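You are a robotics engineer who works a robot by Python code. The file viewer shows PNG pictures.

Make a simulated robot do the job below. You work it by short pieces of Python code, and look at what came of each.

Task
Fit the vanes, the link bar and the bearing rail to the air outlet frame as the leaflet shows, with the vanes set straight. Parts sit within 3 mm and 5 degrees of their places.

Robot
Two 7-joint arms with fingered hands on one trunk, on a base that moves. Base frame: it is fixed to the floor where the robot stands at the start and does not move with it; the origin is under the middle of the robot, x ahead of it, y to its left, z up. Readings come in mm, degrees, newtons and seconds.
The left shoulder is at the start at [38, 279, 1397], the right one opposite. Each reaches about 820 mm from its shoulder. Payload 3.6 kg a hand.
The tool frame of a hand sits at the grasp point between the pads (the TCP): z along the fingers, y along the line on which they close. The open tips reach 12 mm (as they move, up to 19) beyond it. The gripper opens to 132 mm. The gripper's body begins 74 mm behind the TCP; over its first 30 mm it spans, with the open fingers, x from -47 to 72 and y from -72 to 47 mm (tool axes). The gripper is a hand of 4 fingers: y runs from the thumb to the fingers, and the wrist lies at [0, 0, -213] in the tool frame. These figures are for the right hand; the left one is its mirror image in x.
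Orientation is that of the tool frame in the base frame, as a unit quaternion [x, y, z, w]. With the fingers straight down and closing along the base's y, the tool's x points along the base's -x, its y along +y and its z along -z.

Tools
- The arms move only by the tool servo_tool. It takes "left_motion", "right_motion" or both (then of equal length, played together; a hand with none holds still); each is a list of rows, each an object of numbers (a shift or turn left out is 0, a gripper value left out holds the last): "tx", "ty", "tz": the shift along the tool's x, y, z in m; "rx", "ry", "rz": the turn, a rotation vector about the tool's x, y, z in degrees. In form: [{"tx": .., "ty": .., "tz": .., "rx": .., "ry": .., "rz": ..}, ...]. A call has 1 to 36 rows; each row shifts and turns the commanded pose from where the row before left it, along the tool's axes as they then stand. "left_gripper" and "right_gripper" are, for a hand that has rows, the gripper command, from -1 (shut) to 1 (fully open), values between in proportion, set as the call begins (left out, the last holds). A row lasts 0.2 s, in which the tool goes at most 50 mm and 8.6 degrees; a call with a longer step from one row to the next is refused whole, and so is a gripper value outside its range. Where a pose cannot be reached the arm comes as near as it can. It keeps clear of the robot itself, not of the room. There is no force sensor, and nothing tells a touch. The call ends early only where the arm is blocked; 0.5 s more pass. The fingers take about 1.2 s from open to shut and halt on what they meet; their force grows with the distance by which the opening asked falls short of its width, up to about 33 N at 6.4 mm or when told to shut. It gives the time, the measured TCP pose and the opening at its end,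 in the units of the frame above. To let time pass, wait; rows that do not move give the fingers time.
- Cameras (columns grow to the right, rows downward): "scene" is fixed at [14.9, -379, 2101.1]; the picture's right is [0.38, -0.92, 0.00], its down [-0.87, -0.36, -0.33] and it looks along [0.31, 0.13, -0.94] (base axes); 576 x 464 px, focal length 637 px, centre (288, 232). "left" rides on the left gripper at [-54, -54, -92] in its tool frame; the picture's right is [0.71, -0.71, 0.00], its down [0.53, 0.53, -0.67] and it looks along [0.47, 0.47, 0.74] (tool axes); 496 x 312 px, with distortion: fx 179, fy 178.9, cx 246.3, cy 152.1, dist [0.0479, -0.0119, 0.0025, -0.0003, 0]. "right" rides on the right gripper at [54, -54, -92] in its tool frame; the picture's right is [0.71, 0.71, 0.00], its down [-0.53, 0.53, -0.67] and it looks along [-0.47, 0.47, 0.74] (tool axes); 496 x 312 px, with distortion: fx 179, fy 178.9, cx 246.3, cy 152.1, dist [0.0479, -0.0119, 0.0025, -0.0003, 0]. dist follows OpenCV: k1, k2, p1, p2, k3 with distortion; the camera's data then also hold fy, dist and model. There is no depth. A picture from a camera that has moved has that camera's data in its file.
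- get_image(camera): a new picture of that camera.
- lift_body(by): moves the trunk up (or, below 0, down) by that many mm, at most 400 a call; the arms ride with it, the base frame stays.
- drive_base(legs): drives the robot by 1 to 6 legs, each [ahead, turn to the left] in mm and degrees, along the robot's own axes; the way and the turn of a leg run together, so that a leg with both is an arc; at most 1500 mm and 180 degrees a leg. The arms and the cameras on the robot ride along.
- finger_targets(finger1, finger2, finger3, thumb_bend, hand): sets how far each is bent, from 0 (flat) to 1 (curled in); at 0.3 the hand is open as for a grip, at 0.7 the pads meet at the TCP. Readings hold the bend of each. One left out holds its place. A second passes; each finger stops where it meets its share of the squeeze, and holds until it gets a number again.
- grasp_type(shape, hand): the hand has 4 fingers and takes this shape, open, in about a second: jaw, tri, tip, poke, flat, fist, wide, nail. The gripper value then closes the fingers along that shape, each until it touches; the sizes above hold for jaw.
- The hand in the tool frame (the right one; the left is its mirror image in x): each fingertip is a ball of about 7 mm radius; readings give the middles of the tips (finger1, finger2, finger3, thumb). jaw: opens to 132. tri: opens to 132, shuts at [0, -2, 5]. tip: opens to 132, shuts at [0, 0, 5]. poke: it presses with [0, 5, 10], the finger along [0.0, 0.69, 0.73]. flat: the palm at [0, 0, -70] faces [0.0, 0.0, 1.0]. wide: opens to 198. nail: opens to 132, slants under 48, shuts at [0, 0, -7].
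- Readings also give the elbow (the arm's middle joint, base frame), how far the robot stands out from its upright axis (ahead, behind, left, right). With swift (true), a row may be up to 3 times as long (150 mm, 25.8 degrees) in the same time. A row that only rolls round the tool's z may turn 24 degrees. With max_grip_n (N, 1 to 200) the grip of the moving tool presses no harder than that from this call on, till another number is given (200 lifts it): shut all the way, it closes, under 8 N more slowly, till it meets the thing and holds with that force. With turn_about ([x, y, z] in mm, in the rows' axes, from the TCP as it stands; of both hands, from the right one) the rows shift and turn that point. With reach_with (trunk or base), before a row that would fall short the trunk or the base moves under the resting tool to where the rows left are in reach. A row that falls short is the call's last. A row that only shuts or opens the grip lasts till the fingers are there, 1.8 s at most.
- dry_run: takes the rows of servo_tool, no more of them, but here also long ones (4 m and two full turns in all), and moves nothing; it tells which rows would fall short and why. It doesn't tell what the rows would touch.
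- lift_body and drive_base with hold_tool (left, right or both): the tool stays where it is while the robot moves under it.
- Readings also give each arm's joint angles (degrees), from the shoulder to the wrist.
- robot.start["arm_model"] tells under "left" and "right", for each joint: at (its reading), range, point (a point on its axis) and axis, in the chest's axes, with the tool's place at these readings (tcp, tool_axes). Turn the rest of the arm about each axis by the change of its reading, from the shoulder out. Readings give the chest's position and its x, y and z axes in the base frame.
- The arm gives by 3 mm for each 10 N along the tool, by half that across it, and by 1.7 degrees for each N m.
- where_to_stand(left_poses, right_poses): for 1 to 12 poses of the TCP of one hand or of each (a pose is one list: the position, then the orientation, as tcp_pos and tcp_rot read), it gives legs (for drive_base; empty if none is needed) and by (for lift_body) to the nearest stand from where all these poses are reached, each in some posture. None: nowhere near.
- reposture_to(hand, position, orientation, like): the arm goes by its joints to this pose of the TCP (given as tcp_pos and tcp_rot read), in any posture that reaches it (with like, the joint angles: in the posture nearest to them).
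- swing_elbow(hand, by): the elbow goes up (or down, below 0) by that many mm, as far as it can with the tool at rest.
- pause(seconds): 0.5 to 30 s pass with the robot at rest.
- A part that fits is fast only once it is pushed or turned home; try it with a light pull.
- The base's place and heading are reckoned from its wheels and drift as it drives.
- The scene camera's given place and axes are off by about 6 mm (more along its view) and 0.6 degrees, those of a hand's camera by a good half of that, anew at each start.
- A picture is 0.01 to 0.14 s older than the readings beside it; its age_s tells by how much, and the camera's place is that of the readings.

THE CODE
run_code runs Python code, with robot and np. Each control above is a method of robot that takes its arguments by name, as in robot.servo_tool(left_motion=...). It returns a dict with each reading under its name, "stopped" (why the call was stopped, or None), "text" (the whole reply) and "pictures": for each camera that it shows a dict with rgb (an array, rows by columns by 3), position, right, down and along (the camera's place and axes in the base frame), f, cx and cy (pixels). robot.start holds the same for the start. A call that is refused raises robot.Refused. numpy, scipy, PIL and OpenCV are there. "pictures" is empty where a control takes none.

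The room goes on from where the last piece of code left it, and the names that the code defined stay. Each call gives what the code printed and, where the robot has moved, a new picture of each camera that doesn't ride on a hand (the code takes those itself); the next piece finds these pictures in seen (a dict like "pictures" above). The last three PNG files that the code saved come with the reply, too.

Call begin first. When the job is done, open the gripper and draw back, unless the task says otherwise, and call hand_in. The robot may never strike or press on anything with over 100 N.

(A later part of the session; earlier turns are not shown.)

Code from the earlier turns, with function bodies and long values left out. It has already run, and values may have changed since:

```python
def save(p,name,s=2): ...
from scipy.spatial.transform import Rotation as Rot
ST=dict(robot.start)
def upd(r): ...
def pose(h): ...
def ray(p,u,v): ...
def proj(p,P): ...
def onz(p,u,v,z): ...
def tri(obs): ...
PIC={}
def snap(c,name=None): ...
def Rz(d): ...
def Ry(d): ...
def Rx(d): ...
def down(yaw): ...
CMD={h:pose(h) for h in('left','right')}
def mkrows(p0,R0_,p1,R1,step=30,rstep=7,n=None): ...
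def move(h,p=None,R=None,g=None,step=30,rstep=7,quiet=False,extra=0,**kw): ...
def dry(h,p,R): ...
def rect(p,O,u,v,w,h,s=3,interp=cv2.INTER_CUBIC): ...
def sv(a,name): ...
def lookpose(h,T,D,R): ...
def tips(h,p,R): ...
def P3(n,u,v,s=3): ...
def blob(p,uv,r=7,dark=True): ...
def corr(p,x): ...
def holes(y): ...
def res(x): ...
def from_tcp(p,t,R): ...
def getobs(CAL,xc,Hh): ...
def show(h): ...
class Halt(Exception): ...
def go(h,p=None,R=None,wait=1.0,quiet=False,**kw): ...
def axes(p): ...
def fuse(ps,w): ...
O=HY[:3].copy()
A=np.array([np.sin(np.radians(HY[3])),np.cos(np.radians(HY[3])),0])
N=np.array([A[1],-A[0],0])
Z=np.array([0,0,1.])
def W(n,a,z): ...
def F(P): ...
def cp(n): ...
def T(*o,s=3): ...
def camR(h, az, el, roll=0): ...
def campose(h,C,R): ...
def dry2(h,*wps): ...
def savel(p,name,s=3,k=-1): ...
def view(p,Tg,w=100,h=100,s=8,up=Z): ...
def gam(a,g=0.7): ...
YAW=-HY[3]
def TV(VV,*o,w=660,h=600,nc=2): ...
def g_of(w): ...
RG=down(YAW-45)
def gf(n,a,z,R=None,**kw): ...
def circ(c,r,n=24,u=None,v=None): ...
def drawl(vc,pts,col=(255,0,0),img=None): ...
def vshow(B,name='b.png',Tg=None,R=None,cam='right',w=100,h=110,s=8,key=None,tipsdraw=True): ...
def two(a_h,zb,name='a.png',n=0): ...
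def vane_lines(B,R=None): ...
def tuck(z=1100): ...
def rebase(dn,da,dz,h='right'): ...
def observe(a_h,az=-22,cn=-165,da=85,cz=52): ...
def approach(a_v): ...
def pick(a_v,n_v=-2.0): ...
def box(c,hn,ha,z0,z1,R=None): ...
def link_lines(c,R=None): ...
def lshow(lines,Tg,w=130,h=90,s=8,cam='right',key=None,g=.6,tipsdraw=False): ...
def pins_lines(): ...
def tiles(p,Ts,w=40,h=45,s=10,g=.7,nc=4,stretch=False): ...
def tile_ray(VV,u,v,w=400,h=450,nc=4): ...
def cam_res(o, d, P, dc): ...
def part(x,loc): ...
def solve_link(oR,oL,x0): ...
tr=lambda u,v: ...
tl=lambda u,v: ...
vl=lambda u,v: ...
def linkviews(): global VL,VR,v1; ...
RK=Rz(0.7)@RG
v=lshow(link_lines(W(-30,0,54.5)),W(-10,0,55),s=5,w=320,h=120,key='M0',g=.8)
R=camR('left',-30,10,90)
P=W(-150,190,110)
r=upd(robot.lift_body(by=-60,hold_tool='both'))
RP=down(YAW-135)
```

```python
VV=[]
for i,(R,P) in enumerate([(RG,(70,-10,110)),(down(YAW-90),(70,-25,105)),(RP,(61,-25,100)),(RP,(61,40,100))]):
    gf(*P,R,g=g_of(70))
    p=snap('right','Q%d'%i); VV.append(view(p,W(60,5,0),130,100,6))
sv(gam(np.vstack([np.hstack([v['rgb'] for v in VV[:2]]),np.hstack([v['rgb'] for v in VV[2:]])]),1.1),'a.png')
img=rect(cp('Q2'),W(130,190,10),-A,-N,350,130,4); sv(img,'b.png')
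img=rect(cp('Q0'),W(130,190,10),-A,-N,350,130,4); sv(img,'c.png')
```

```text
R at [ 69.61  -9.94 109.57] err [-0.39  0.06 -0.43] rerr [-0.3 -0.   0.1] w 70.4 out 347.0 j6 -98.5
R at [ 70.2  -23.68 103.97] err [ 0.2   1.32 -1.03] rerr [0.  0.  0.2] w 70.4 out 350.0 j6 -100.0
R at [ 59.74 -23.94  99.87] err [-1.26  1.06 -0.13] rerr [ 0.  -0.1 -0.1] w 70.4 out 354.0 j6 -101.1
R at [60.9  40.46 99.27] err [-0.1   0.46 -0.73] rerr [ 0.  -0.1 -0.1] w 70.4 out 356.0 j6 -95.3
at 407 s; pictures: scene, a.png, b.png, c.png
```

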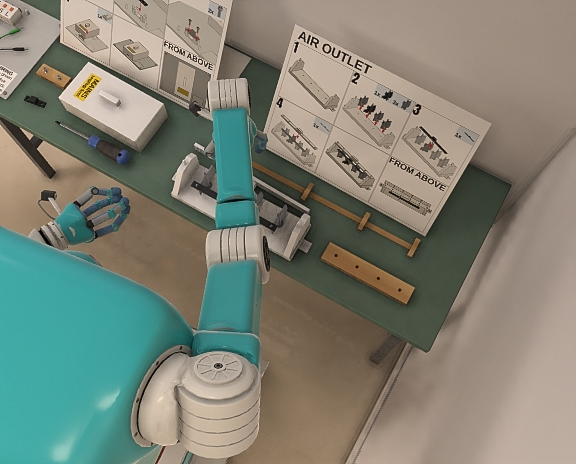

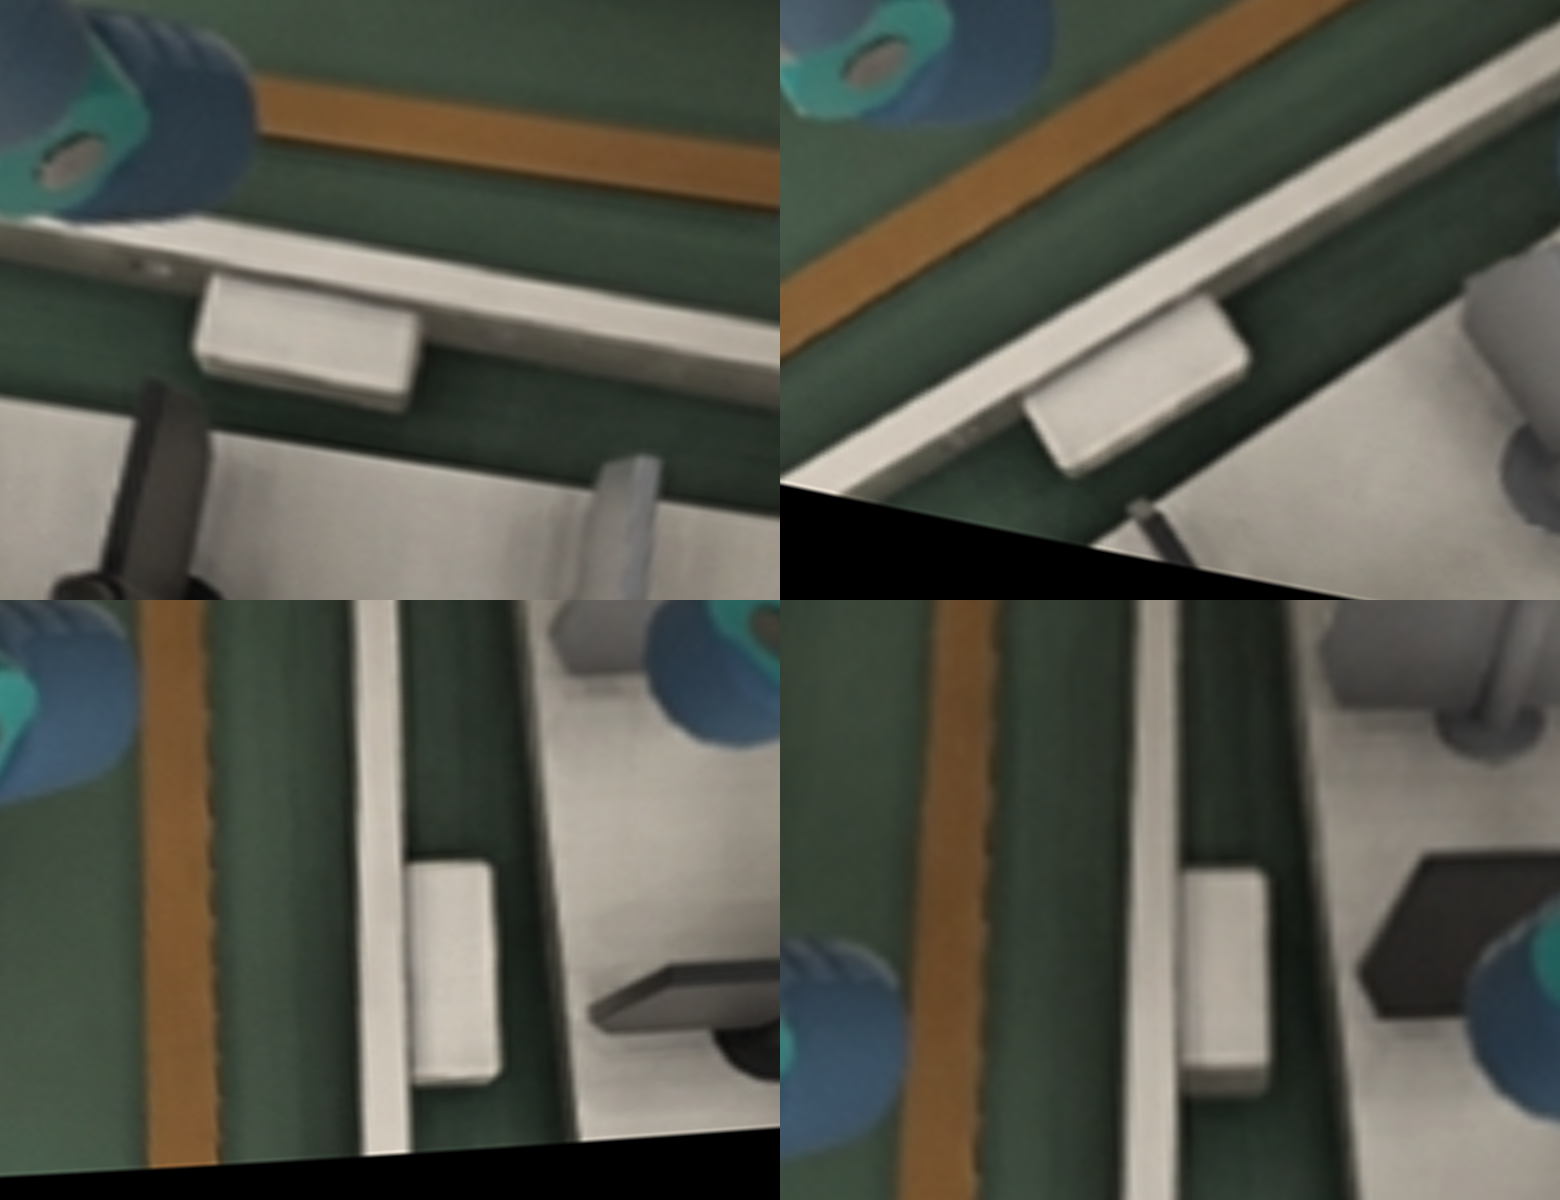

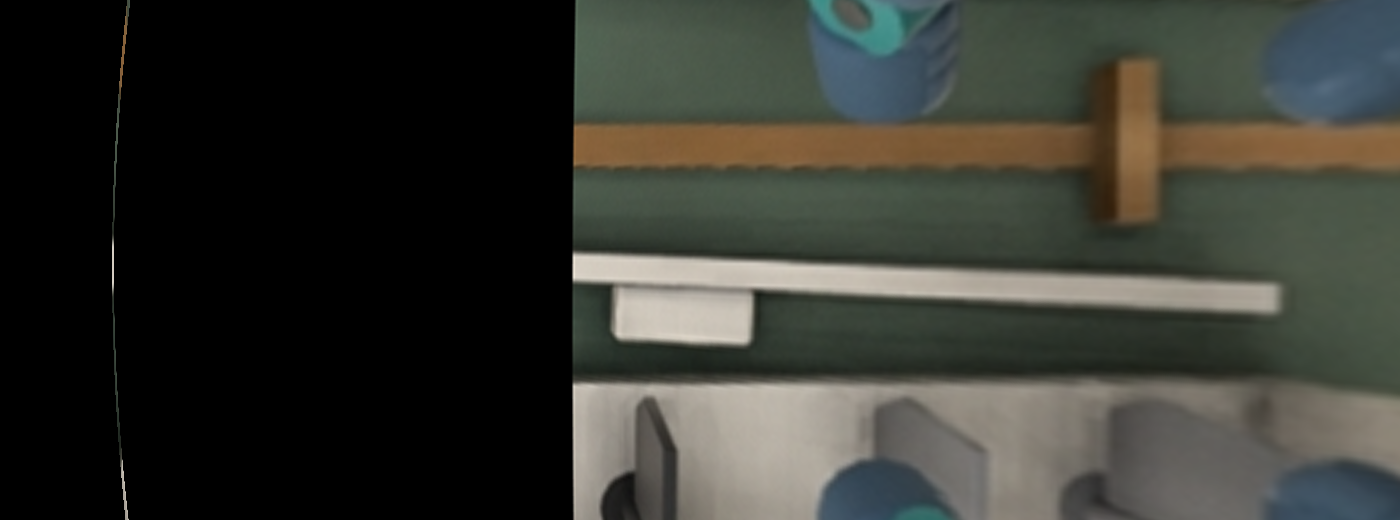

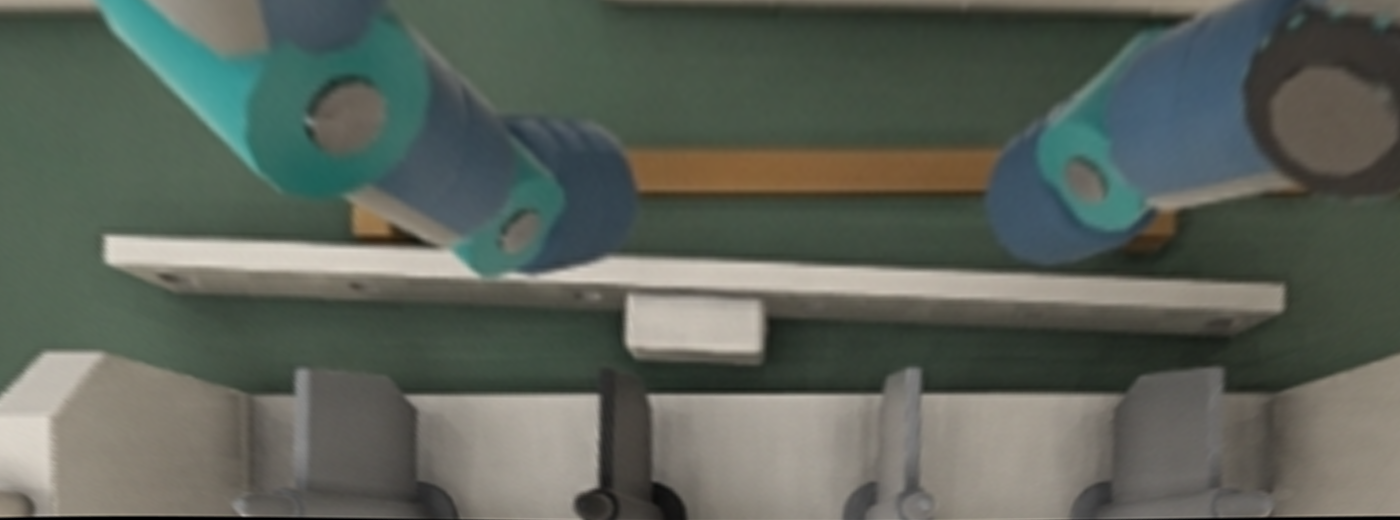

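```python
k=dict(w=780,h=600)
print('block outer R',TV(VV,(408,394),(1250,357),(491,862),(1267,870),**k))
print('block outer L',TV(VV,(195,355),(1070,471),(499,1076),(1269,1067),**k))
print('block inner R',TV(VV,(419,316),(1205,295),(407,864),(1182,870),**k))
print('block inner L',TV(VV,(213,277),(1024,399),(412,1081),(1180,1067),**k))
def rr(n,u,v): 
    P=W(130-v/4,190-u/4,10); q=cp(n); uv=proj(q,P)[0]; return (q,uv[0],uv[1])
def T2(*o):
    X,e=tri(o); return F(X),e
print('R end far',T2(rr('Q0',1284,284),rr('Q2',1281,284)))
print('R end near',T2(rr('Q0',1284,311),rr('Q2',1280,314)))
print('L end far',T2(rr('Q0',104,235),(cp('L1'),499/2-.25,341/2-.25)))
for z in (6,8,10):
    print(z,[F(onz(*rr('Q0',u,v),O[2]+z)) for u,v in [(104,235),(103,263),(1284,284),(1284,311)]])
print('bottom', [F(onz(*rr('Q0',u,v),O[2]-12.5)) for u,v in [(163,293),(1243,337)]])
```

```text
block outer R (array([43.63, -0.12,  1.21]), [0.66, 0.71, 0.94, 0.65])
block outer L (array([45.23, 34.99, -0.65]), [0.4, 0.82, 0.99, 0.61])
block inner R (array([57.27, -0.3 ,  1.11]), [0.28, 0.2, 0.64, 0.5])
block inner L (array([59.15, 34.8 , -0.3 ]), [0.22, 0.77, 0.9, 0.46])
R end far (array([  59.1 , -131.3 ,    9.22]), [0.22, 0.22])
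R end near (array([  51.79, -130.32,   10.28]), [0.51, 0.51])
L end far (array([ 76.72, 177.22,  -2.27]), [1.79, 1.79])
6 [array([ 72.9 , 167.53,   6.  ]), array([ 65.75, 167.79,   6.  ]), array([  60.39, -133.6 ,    6.  ]), array([  53.5, -133.6,    6. ])]
8 [array([ 72.07, 165.77,   8.  ]), array([ 65.  , 166.02,   8.  ]), array([  59.7, -132.3,    8. ]), array([  52.88, -132.3 ,    8.  ])]
10 [array([ 71.25, 164.  ,  10.  ]), array([ 64.25, 164.25,  10.  ]), array([  59., -131.,   10.]), array([  52.25, -131.  ,   10.  ])]
bottom [array([ 64.31, 167.4 , -12.5 ]), array([  52.03, -134.19,  -12.5 ])]
at 407 s; pictures: none, as the robot has not moved
```

```python
def RA(d): return Rot.from_rotvec(A*np.radians(d)).as_matrix()
RPk=down(YAW-135-2.4); RT0=down(YAW+45); RT=RA(-53)@RT0; print(F(O+100*RT[:,2]))
dry2('right',(W(61,-27,100),RPk),(W(61,-27,7),RPk),(W(61,-27,125),RPk),(W(20,-130,125),RPk),(W(20,-130,125),down(YAW-45)),(W(20,-130,125),RT0),(W(60,-297,90),RA(-30)@RT0),(W(100,-297,8),RT))
gf(60.9,-27,100,RPk,g=g_of(26))
gf(60.9,-27,50,wait=0.5)
gf(60.9,-27,22,step=8)
def rail_lines(c,R):
    # c: middle of the plate's top face (block side); R columns: across, along, block direction
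    return box(c,11,150,-7.5,0,R)+box(c,7.5,17.7,0,14,R)+[circ(c+R[:,1]*a,3,u=R[:,0],v=R[:,1]) for a in(-90,-30,30,90)]+[circ(c+R[:,1]*a,4,u=R[:,0],v=R[:,1]) for a in(-140,140)]
Re=Rz(-2.4)@np.stack([Z,A,-N],1)
v=lshow(rail_lines(W(59,17.2,-2.5),Re),W(61,-27,8),w=110,h=110,s=9,tipsdraw=True,g=1); sv(v['rgb'],'a.png')
```

```text
[ 79.86   0.   -60.18]
23 every row is in reach
R at [ 60.41 -27.48  98.07] err [-0.49 -0.48 -1.93] rerr [ 0.1 -0.1  0.2] w 25.6 out 350.0 j6 -101.4
R at [ 59.82 -26.04  44.67] err [-1.08  0.96 -5.33] rerr [ 0.1 -0.1  0.2] w 25.6 out 350.0 j6 -91.2
R at [ 61.12 -25.17  19.47] err [ 0.22  1.83 -2.53] rerr [ 0.1 -0.1  0.2] w 25.6 out 351.0 j6 -85.1
at 412 s; pictures: scene, a.png
```

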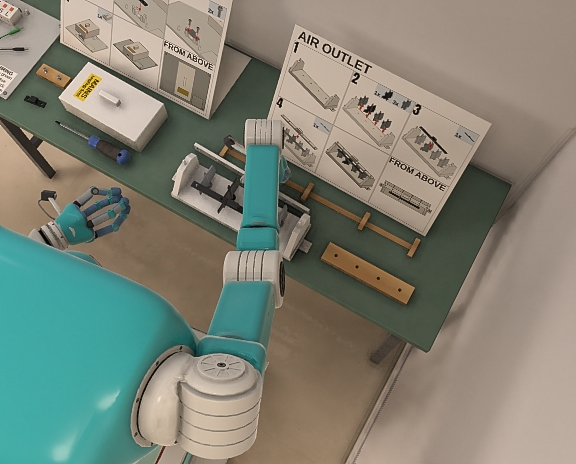

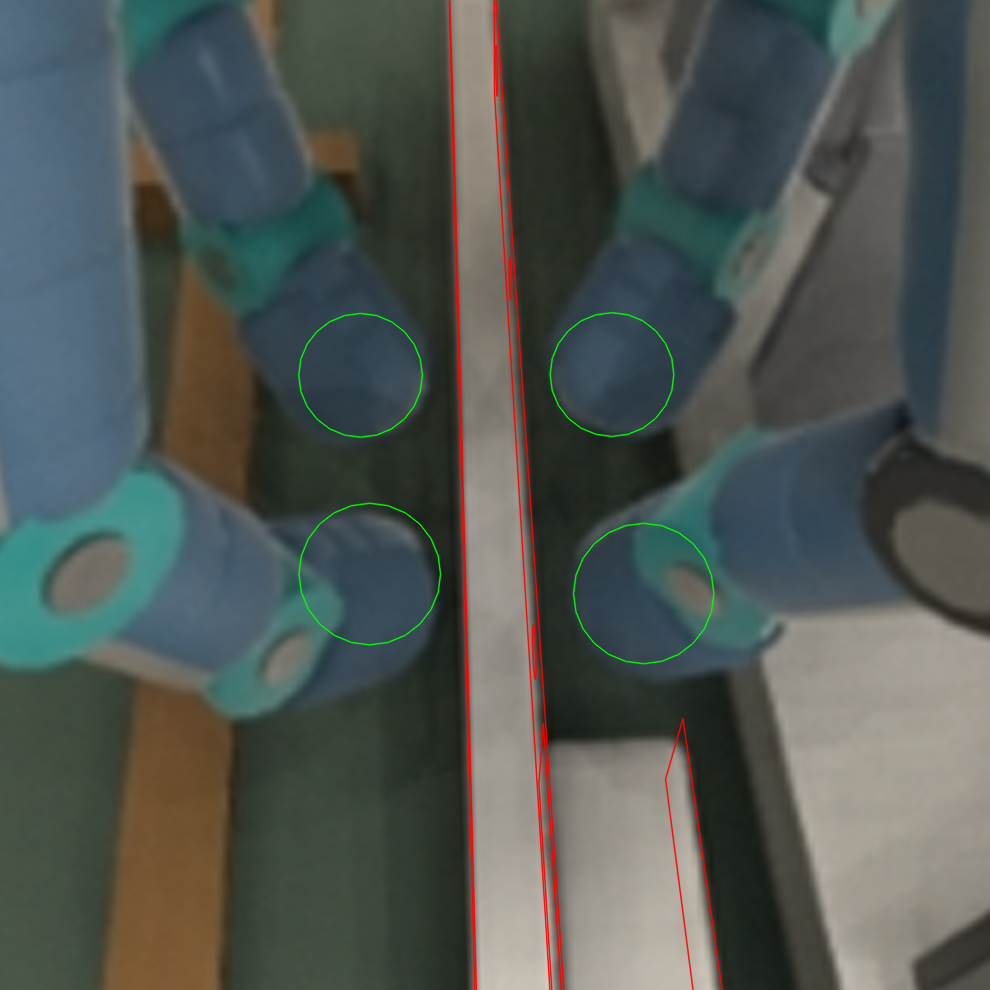

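```python
rebase(0,1,-1.7)
gf(61.2,-27,7,step=5)
v0=lshow(rail_lines(W(59,17.2,-2.5),Re),W(61,-27,8),w=100,h=110,s=8,tipsdraw=True,g=1)
gf(61.2,-27,7,g=-1,max_grip_n=25,extra=3); print(ST['right_fingertips'])
v1=lshow(rail_lines(W(59,17.2,-2.5),Re),W(61,-27,8),w=100,h=110,s=8,tipsdraw=False,g=1,key='RA0')
sv(np.hstack([v0['rgb'],v1['rgb']]),'a.png')
```

```text
R at [ 60.52 -26.76   7.27] err [-0.68  0.24  0.27] rerr [ 0.1 -0.1  0.2] w 25.6 out 351.0 j6 -82.0
R at [ 60.53 -26.86   7.17] err [-0.67  0.14  0.17] rerr [ 0.1 -0.2  0.2] w 8.2 out 351.0 j6 -81.9
[[11.1, -0.3, 5.2], [-0.1, 11.2, 4.9], [-8.7, 0.0, 3.8], [-0.2, -7.4, 4.7]]
at 417 s; pictures: scene, a.png
```

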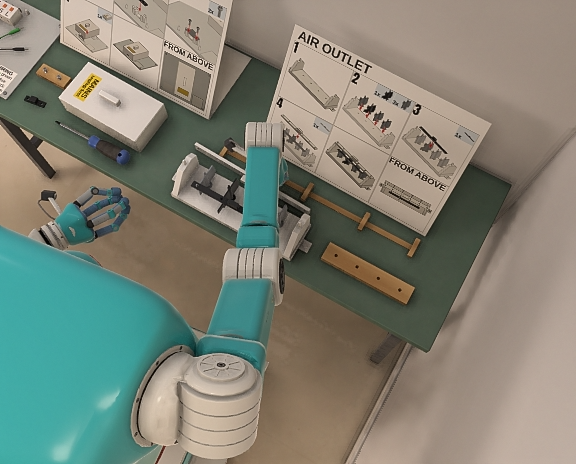

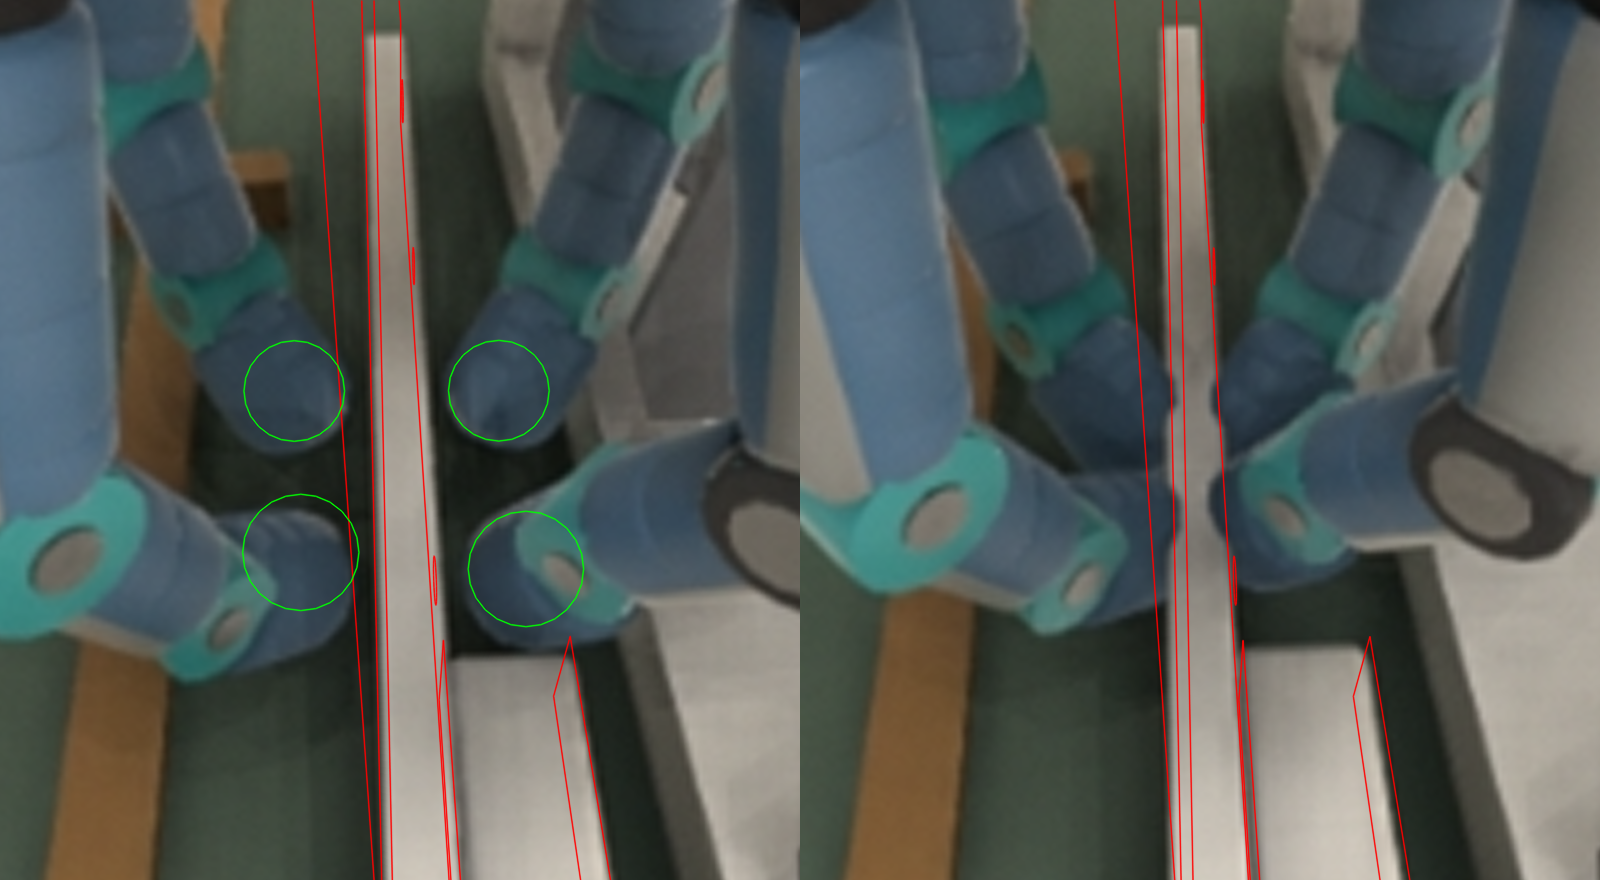

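```python
o=ray(v0,386,34); 
X,e=tri([(v0,402,34),rr('Q0',1284,311),rr('Q2',1280,314),(cp('F1'),443/3,273/3-9)][:3]); print('end near',F(X),e)
X,e=tri([(v0,368,34),rr('Q0',1284,284),rr('Q2',1281,284)]); print('end far',F(X),e)
X,e=tri([(v0,568,658),(VV[0],408,394),(VV[2],491,262),(VV[3],487,270)]); print('block',F(X),e)
print(F(v0['position']))
```

```text
end near [  52.28 -132.82    6.7 ] [0.7, 0.96, 1.04]
end far [  59.34 -132.9     6.81] [0.66, 0.73, 0.56]
block [43.52 -0.14  0.29] [0.56, 0.92, 0.93, 0.23]
[ 66.96  50.32 100.47]
at 417 s; pictures: none, as the robot has not moved
```

```python
gf(61.2,-27,22,step=4)
v1=lshow([],W(61,-27,23),w=100,h=130,s=7,g=1,key='RA1'); v0=view(PIC['RA0'],W(61,-27,8),100,130,7)
sv(np.hstack([v0['rgb'],v1['rgb']]),'a.png'); print(ST['right_fingertips'])
```

```text
R at [ 61.16 -27.08  21.57] err [-0.04 -0.08 -0.43] rerr [ 0.1 -0.2  0.2] w 8.2 out 351.0 j6 -85.6
[[11.1, -0.3, 5.2], [-0.1, 11.2, 4.9], [-8.7, 0.0, 3.8], [-0.2, -7.4, 4.7]]
at 419 s; pictures: scene, a.png
```

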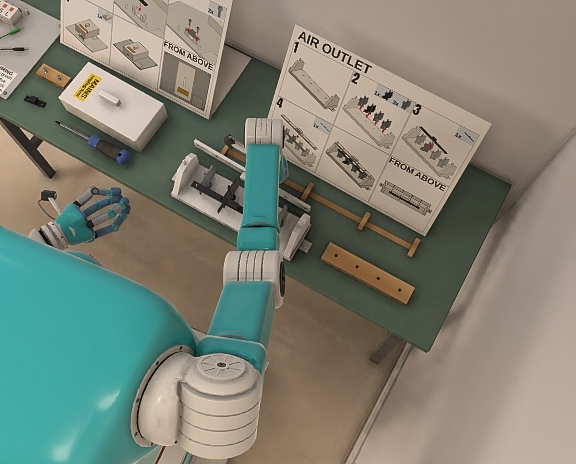

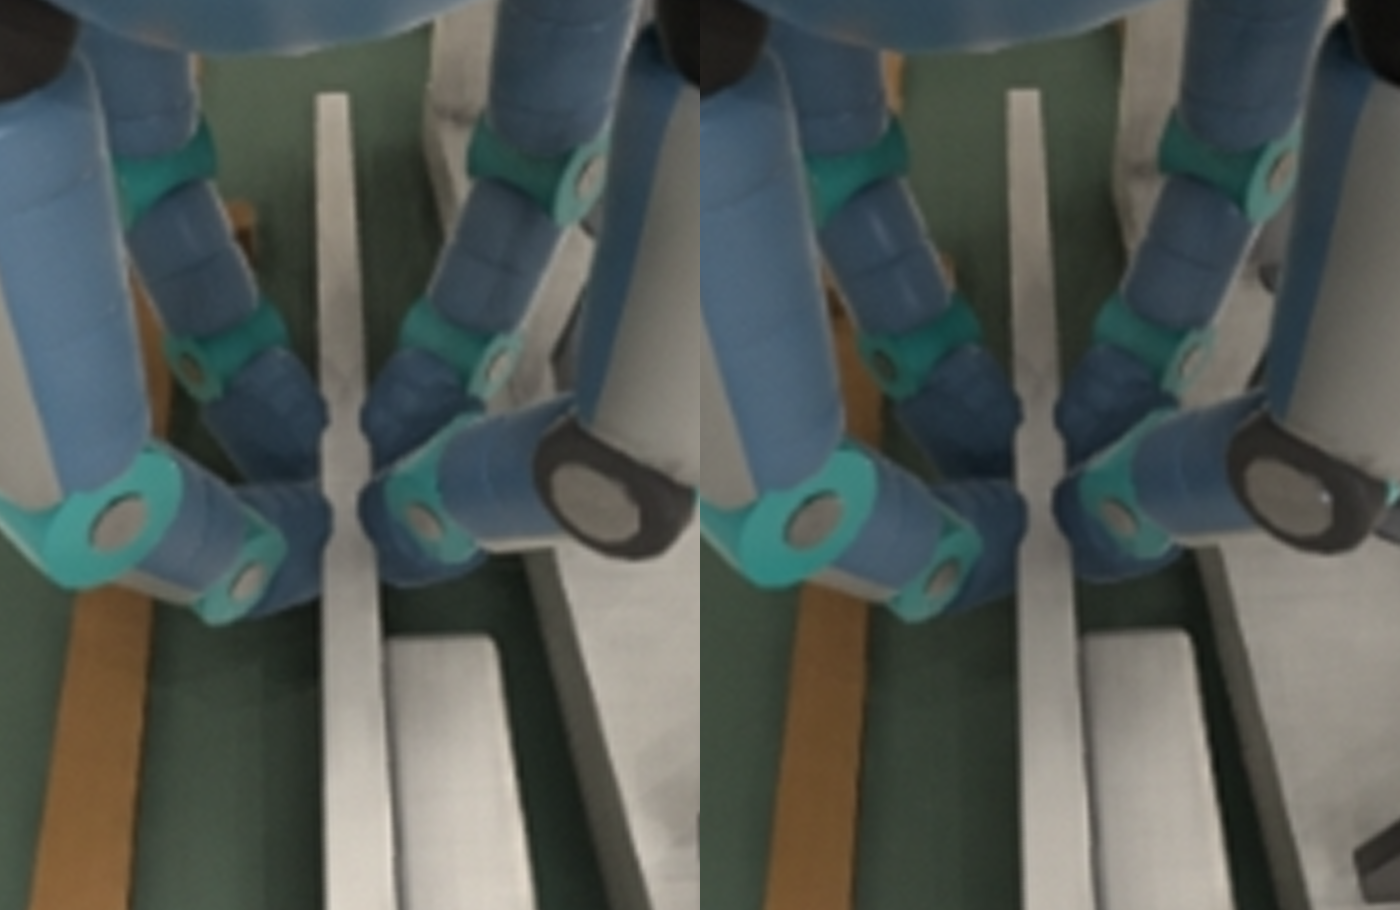

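```python
gf(66,-27,60,step=10,wait=0)
gf(66,-27,120,step=15,wait=0)
gf(30,-130,120,step=20,wait=0); print(ST['right_elbow'])
for y in (-105,-75,-45):
    gf(30,-130,120,down(YAW+y),rstep=5,wait=0)
print(ST['right_elbow'],ST['right_joint angles'])
```

```text
R at [ 65.18 -26.15  59.77] err [-0.82  0.85 -0.23] rerr [ 0.1 -0.2  0.2] w 8.2 out 351.0 j6 -93.2
R at [ 66.27 -24.49 119.77] err [ 0.27  2.51 -0.23] rerr [ 0.1 -0.2  0.2] w 8.2 out 351.0 j6 -104.4
R at [  29.67 -129.43  121.17] err [-0.33  0.57  1.17] rerr [ 0.1 -0.2  0.2] w 7.7 out 352.0 j6 -113.3
[198.4, -296.1, 1064.3]
R at [  29.89 -130.31  120.47] err [-0.11 -0.31  0.47] rerr [-0.1 -0.2 -0.1] w 7.4 out 388.0 j6 -111.5
R at [  28.28 -129.61  121.27] err [-1.72  0.39  1.27] rerr [-0.2 -0.1 -0.2] w 7.4 out 418.0 j6 -109.2
R at [  30.52 -129.72  120.37] err [0.52 0.28 0.37] rerr [ 0.   0.  -0.1] w 7.5 out 444.0 j6 -106.0
[222.0, -369.0, 1094.0] [32.6, 22.3, -25.8, 88.0, 35.1, -106.0, -3.6]
at 431 s; pictures: scene
```

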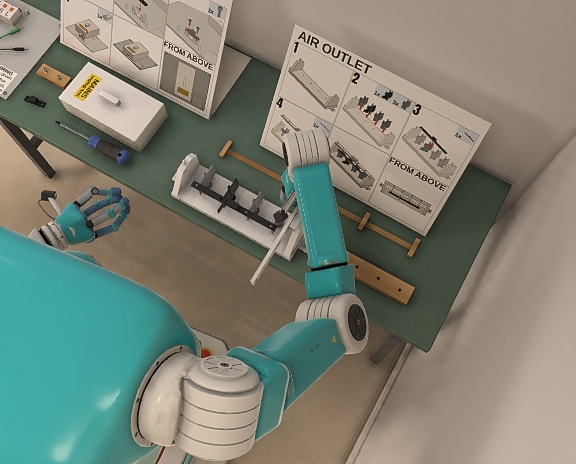

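```python
for y in (-15,15,45):
    gf(30,-130,120,down(YAW+y),rstep=5,wait=0)
print(ST['right_elbow'],ST['right_joint angles'])
gf(45,-150,125,RA(-25)@RT0,rstep=5,wait=0)
print(ST['right_elbow'],ST['right_joint angles'])
tuck(1060)
```

```text
R at [  30.97 -130.06  120.57] err [ 0.97 -0.06  0.57] rerr [-0.2  0.  -0.1] w 7.4 out 465.0 j6 -102.5
R at [  29.54 -128.44  122.07] err [-0.46  1.56  2.07] rerr [ 0.   0.  -0.2] w 7.3 out 481.0 j6 -98.8
R at [  28.63 -129.16  120.57] err [-1.37  0.84  0.57] rerr [-0.3 -0.1 -0.2] w 7.3 out 492.0 j6 -95.4
[246.9, -415.5, 1144.2] [40.5, 34.2, -43.7, 88.6, 52.0, -95.4, -81.7]
R at [  42.33 -149.86  125.57] err [-2.67  0.14  0.57] rerr [ 0.1 -0.1 -0.1] w 7.3 out 532.0 j6 -82.9
[203.0, -458.1, 1129.5] [31.7, 41.5, -46.6, 106.2, 29.2, -82.9, -72.4]
tuck None [157.7, -392.4, 1058.9] 461.0 [19.3, 23.7, -24.8, 105.6, 14.2, -91.7, -94.2] [-0.97  0.26  1.87]
at 441 s; pictures: scene
```

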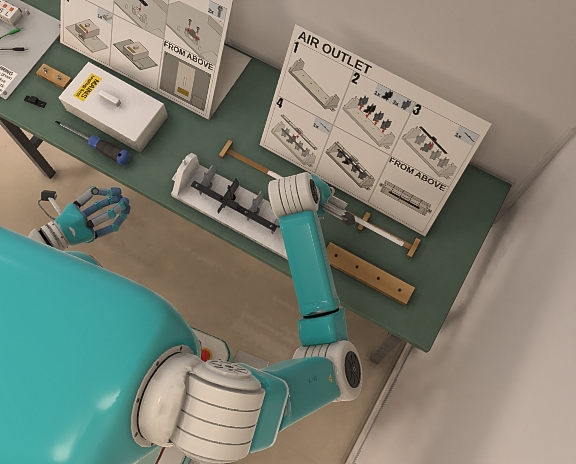

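```python
gf(60,-220,115,RA(-35)@RT0,rstep=5,step=20,wait=0)
gf(80,-297,90,RA(-45)@RT0,rstep=5,step=20,wait=0); print(ST['right_elbow'],ST['right_joint angles'])
gf(95,-297,45,RT,rstep=5,step=12); print(ST['right_elbow'],ST['right_joint angles'])
p=snap('right','RB0'); save(p,'a.png',3)
v=view(p,W(100,-290,20),150,130,7); sv(v['rgb'],'b.png')
```

```text
R at [  57.96 -218.51  116.27] err [-2.04  1.49  1.27] rerr [-0.  -0.3 -0.1] w 7.4 out 506.0 j6 -75.5
R at [  78.71 -296.17   91.47] err [-1.29  0.83  1.47] rerr [-0.1 -0.1  0.1] w 7.4 out 536.0 j6 -53.1
[64.8, -459.7, 1072.8] [3.3, 36.6, -16.1, 100.8, 11.5, -53.1, -99.5]
R at [  94.24 -297.67   46.77] err [-0.76 -0.67  1.77] rerr [-0.   0.   0.1] w 7.3 out 502.0 j6 -35.8
[62.3, -430.9, 1053.0] [2.5, 30.0, -16.2, 88.6, -0.4, -35.8, -96.6]
at 447 s; pictures: scene, a.png, b.png
```

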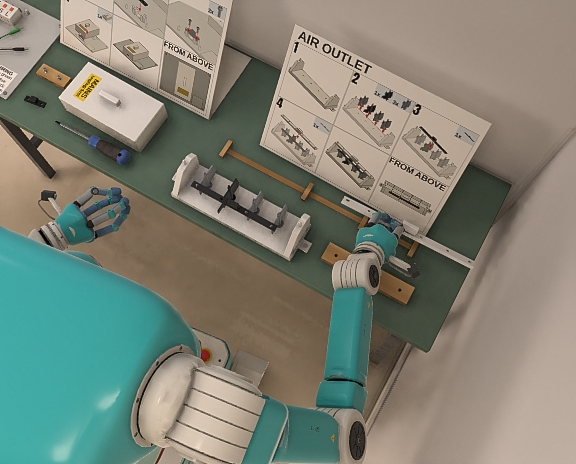

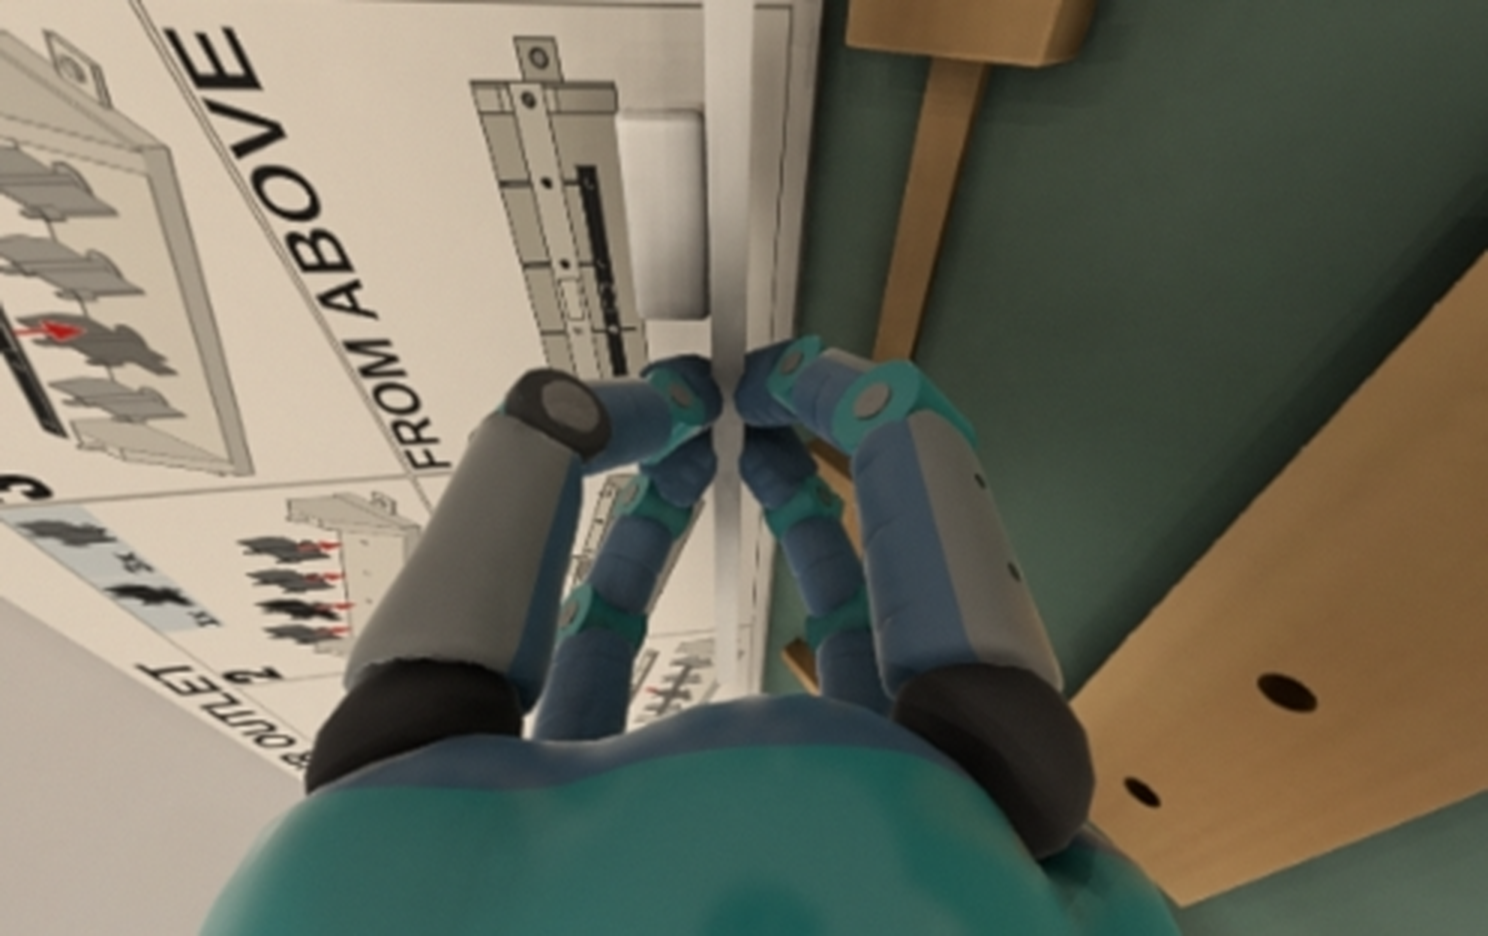

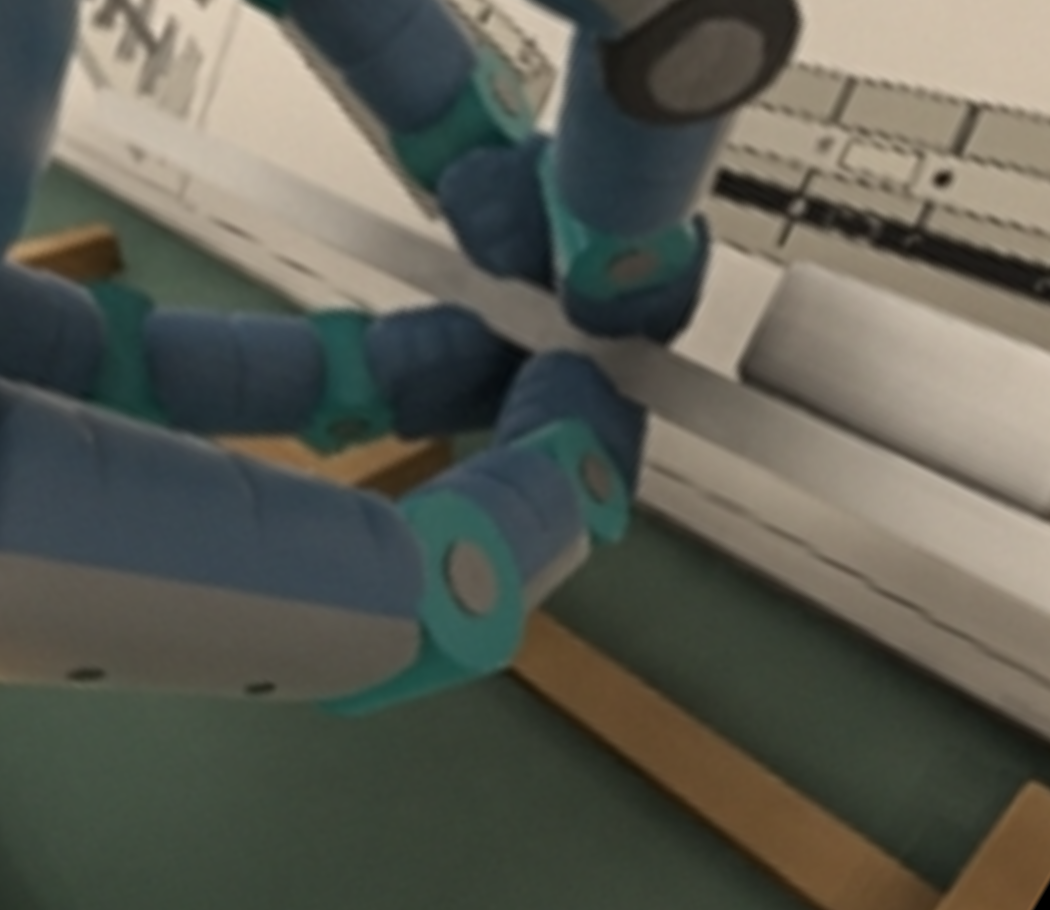

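```python
RT=RA(-55)@RT0
gf(98.5,-297,18,RT,step=6)
p=snap('right','RB1'); save(p,'a.png',3)
def rail_in_hand():
    t,R=pose('right'); tz=R[:,2]; al=A-tz*(A@tz); al/=np.linalg.norm(al); b=np.cross(tz,al); b*=np.sign(b[2])
    return t+11.2*tz-44*al+3.3*b, np.stack([tz,al,b],1)
v=view(p,W(105,-350,5),110,90,9); 
c,Rr=rail_in_hand()
for l in rail_lines(c,Rr)[:4]: drawl(v,np.vstack([np.linspace(l[i],l[i+1],30) for i in range(len(l)-1)]))
for l in box(W(97.6,-365.5,0),21.8,5,-14,-4.6): drawl(v,l,(0,255,0))
sv(v['rgb'],'b.png')
```

```text
R at [  98.75 -296.68   18.27] err [0.25 0.32 0.27] rerr [-0.2 -0.3  0.2] w 7.6 out 494.0 j6 -27.7
at 450 s; pictures: scene, a.png, b.png
```

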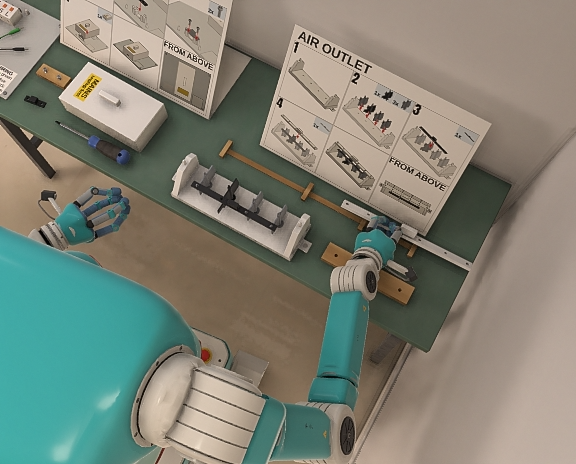

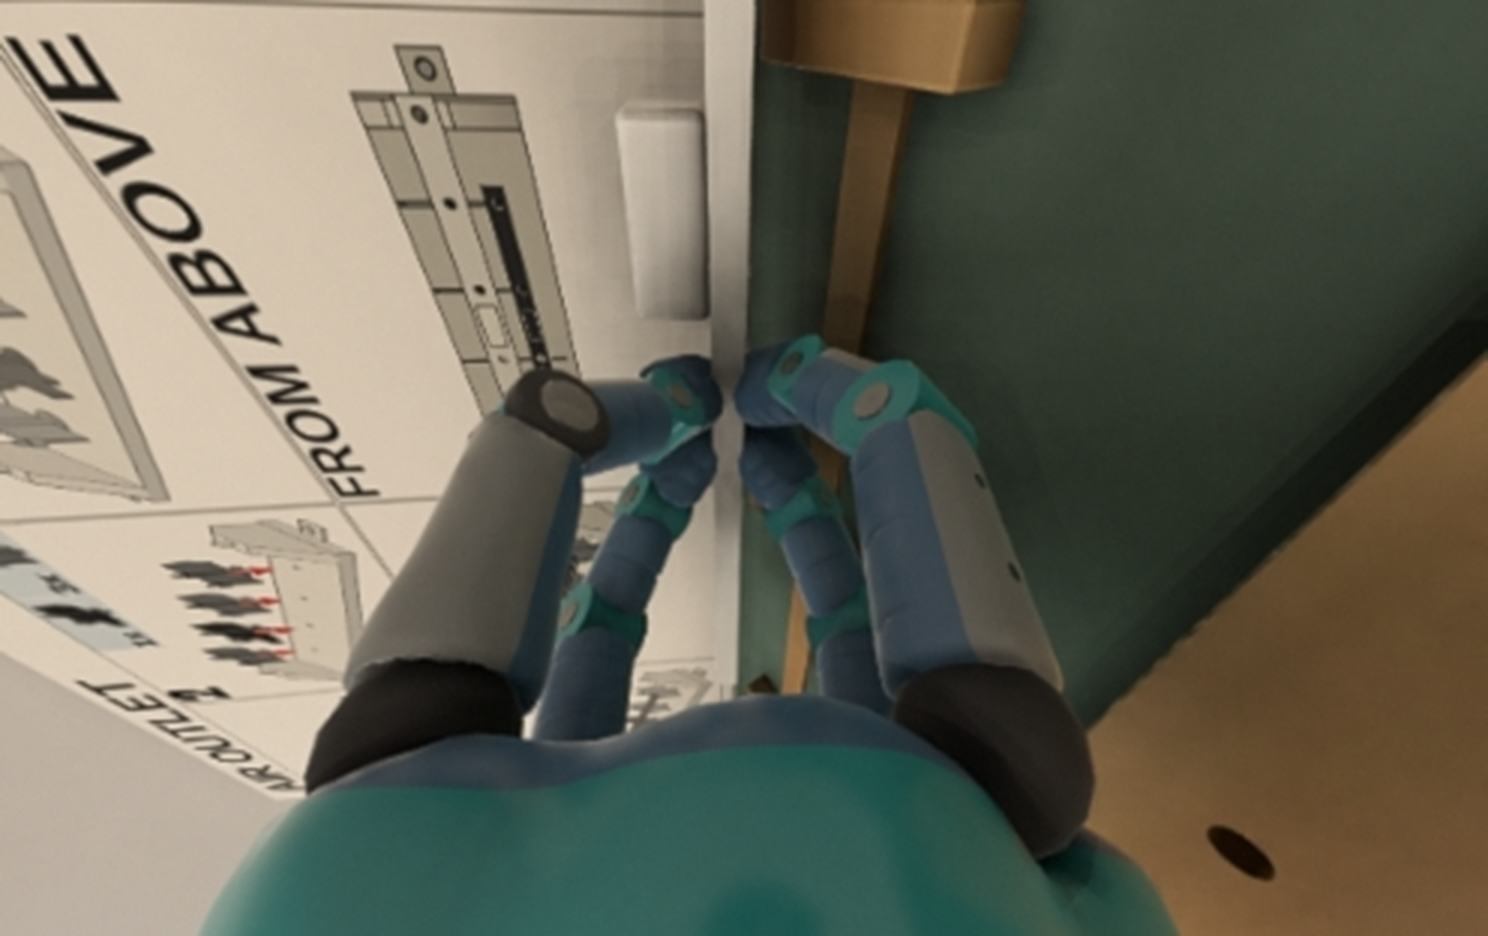

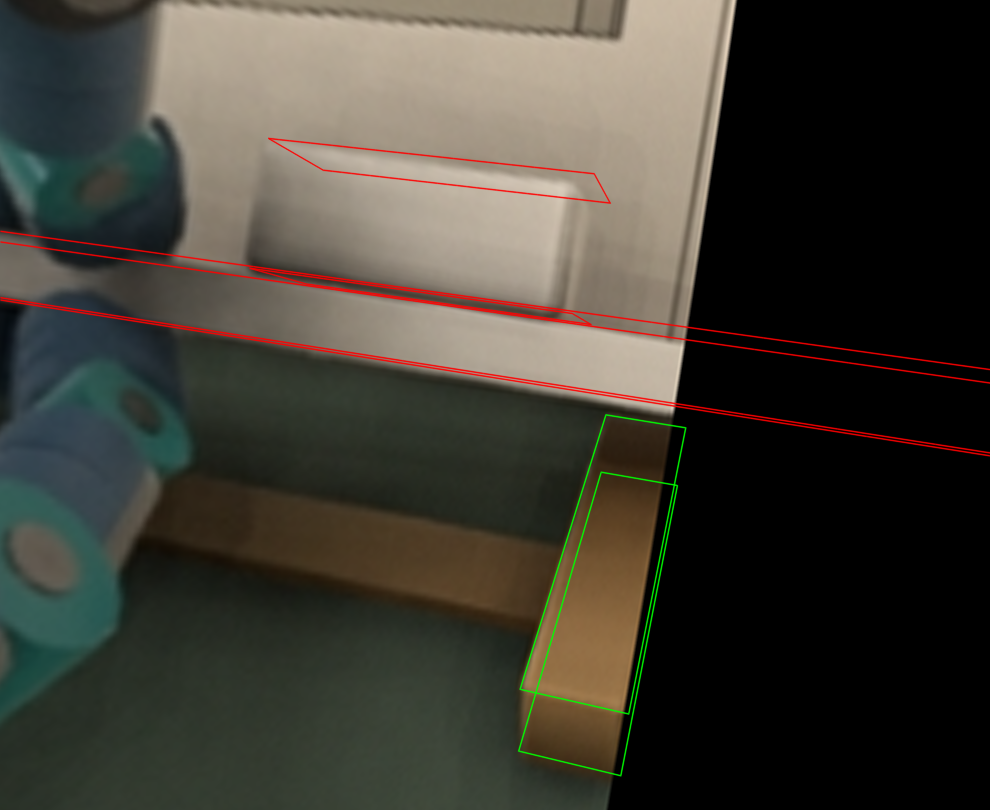

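```python
gf(97.8,-297,11.8,step=2)
def stv():
    p=snap('right'); v=view(p,W(100,-330,3),110,90,7)
    for l in box(W(97.6,-365.5,0),21.8,5,-14,-4.6)[1:]: drawl(v,l,(0,255,0))
    return v['rgb']
i0=stv()
gf(97.8,-297,11.8,g=g_of(20),extra=4); print(ST['right_fingertips'])
i1=stv()
sv(np.hstack([i0,i1]),'a.png')
```

```text
R at [  97.16 -296.08   13.97] err [-0.64  0.92  2.17] rerr [-0.4 -0.3  0.2] w 7.6 out 494.0 j6 -26.7
R at [  96.69 -296.35   13.27] err [-1.11  0.65  1.47] rerr [-0.1 -0.3  0.1] w 20.8 out 494.0 j6 -26.7
[[19.2, -0.3, 5.0], [-0.2, 17.4, 5.9], [-16.9, 0.3, 5.5], [-0.6, -16.4, 4.5]]
at 455 s; pictures: scene, a.png
```

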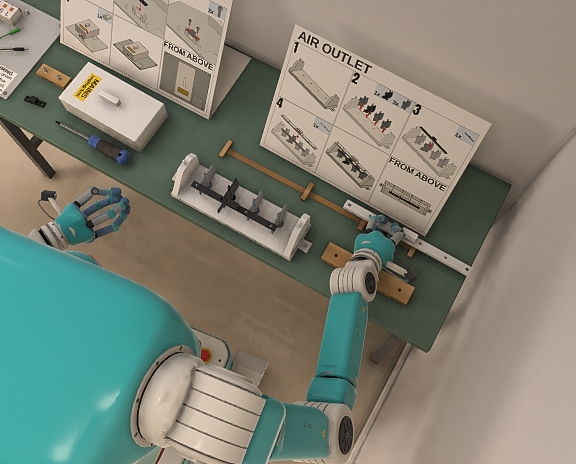

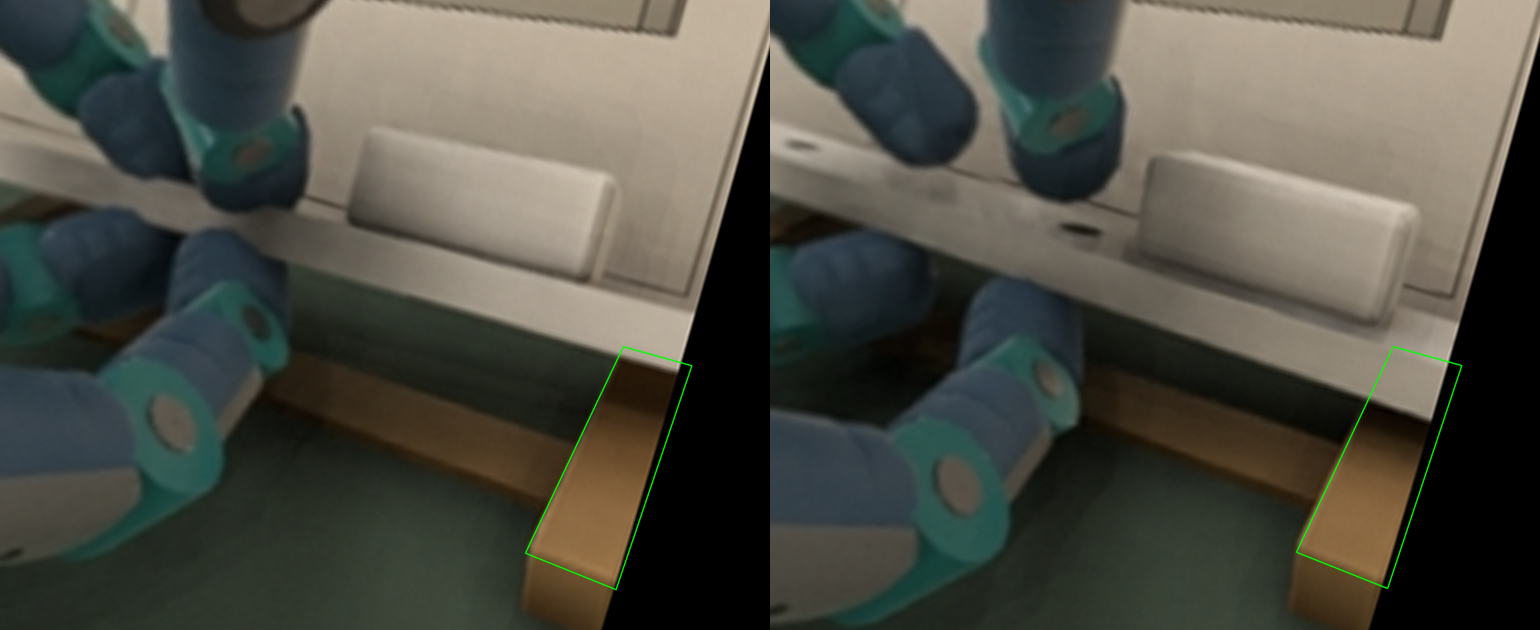

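```python
gf(92.5,-297,11.3,step=1.5)
i0=stv()
gf(86,-297,11.3,step=2)
i1=stv()
sv(np.hstack([i0,i1]),'a.png')
```

```text
R at [  92.66 -297.17   11.57] err [ 0.16 -0.17  0.27] rerr [-0.2 -0.3  0.2] w 20.8 out 493.0 j6 -26.6
R at [  85.23 -297.44   11.17] err [-0.77 -0.44 -0.13] rerr [-0.2 -0.3  0.2] w 20.8 out 493.0 j6 -26.7
at 459 s; pictures: scene, a.png
```

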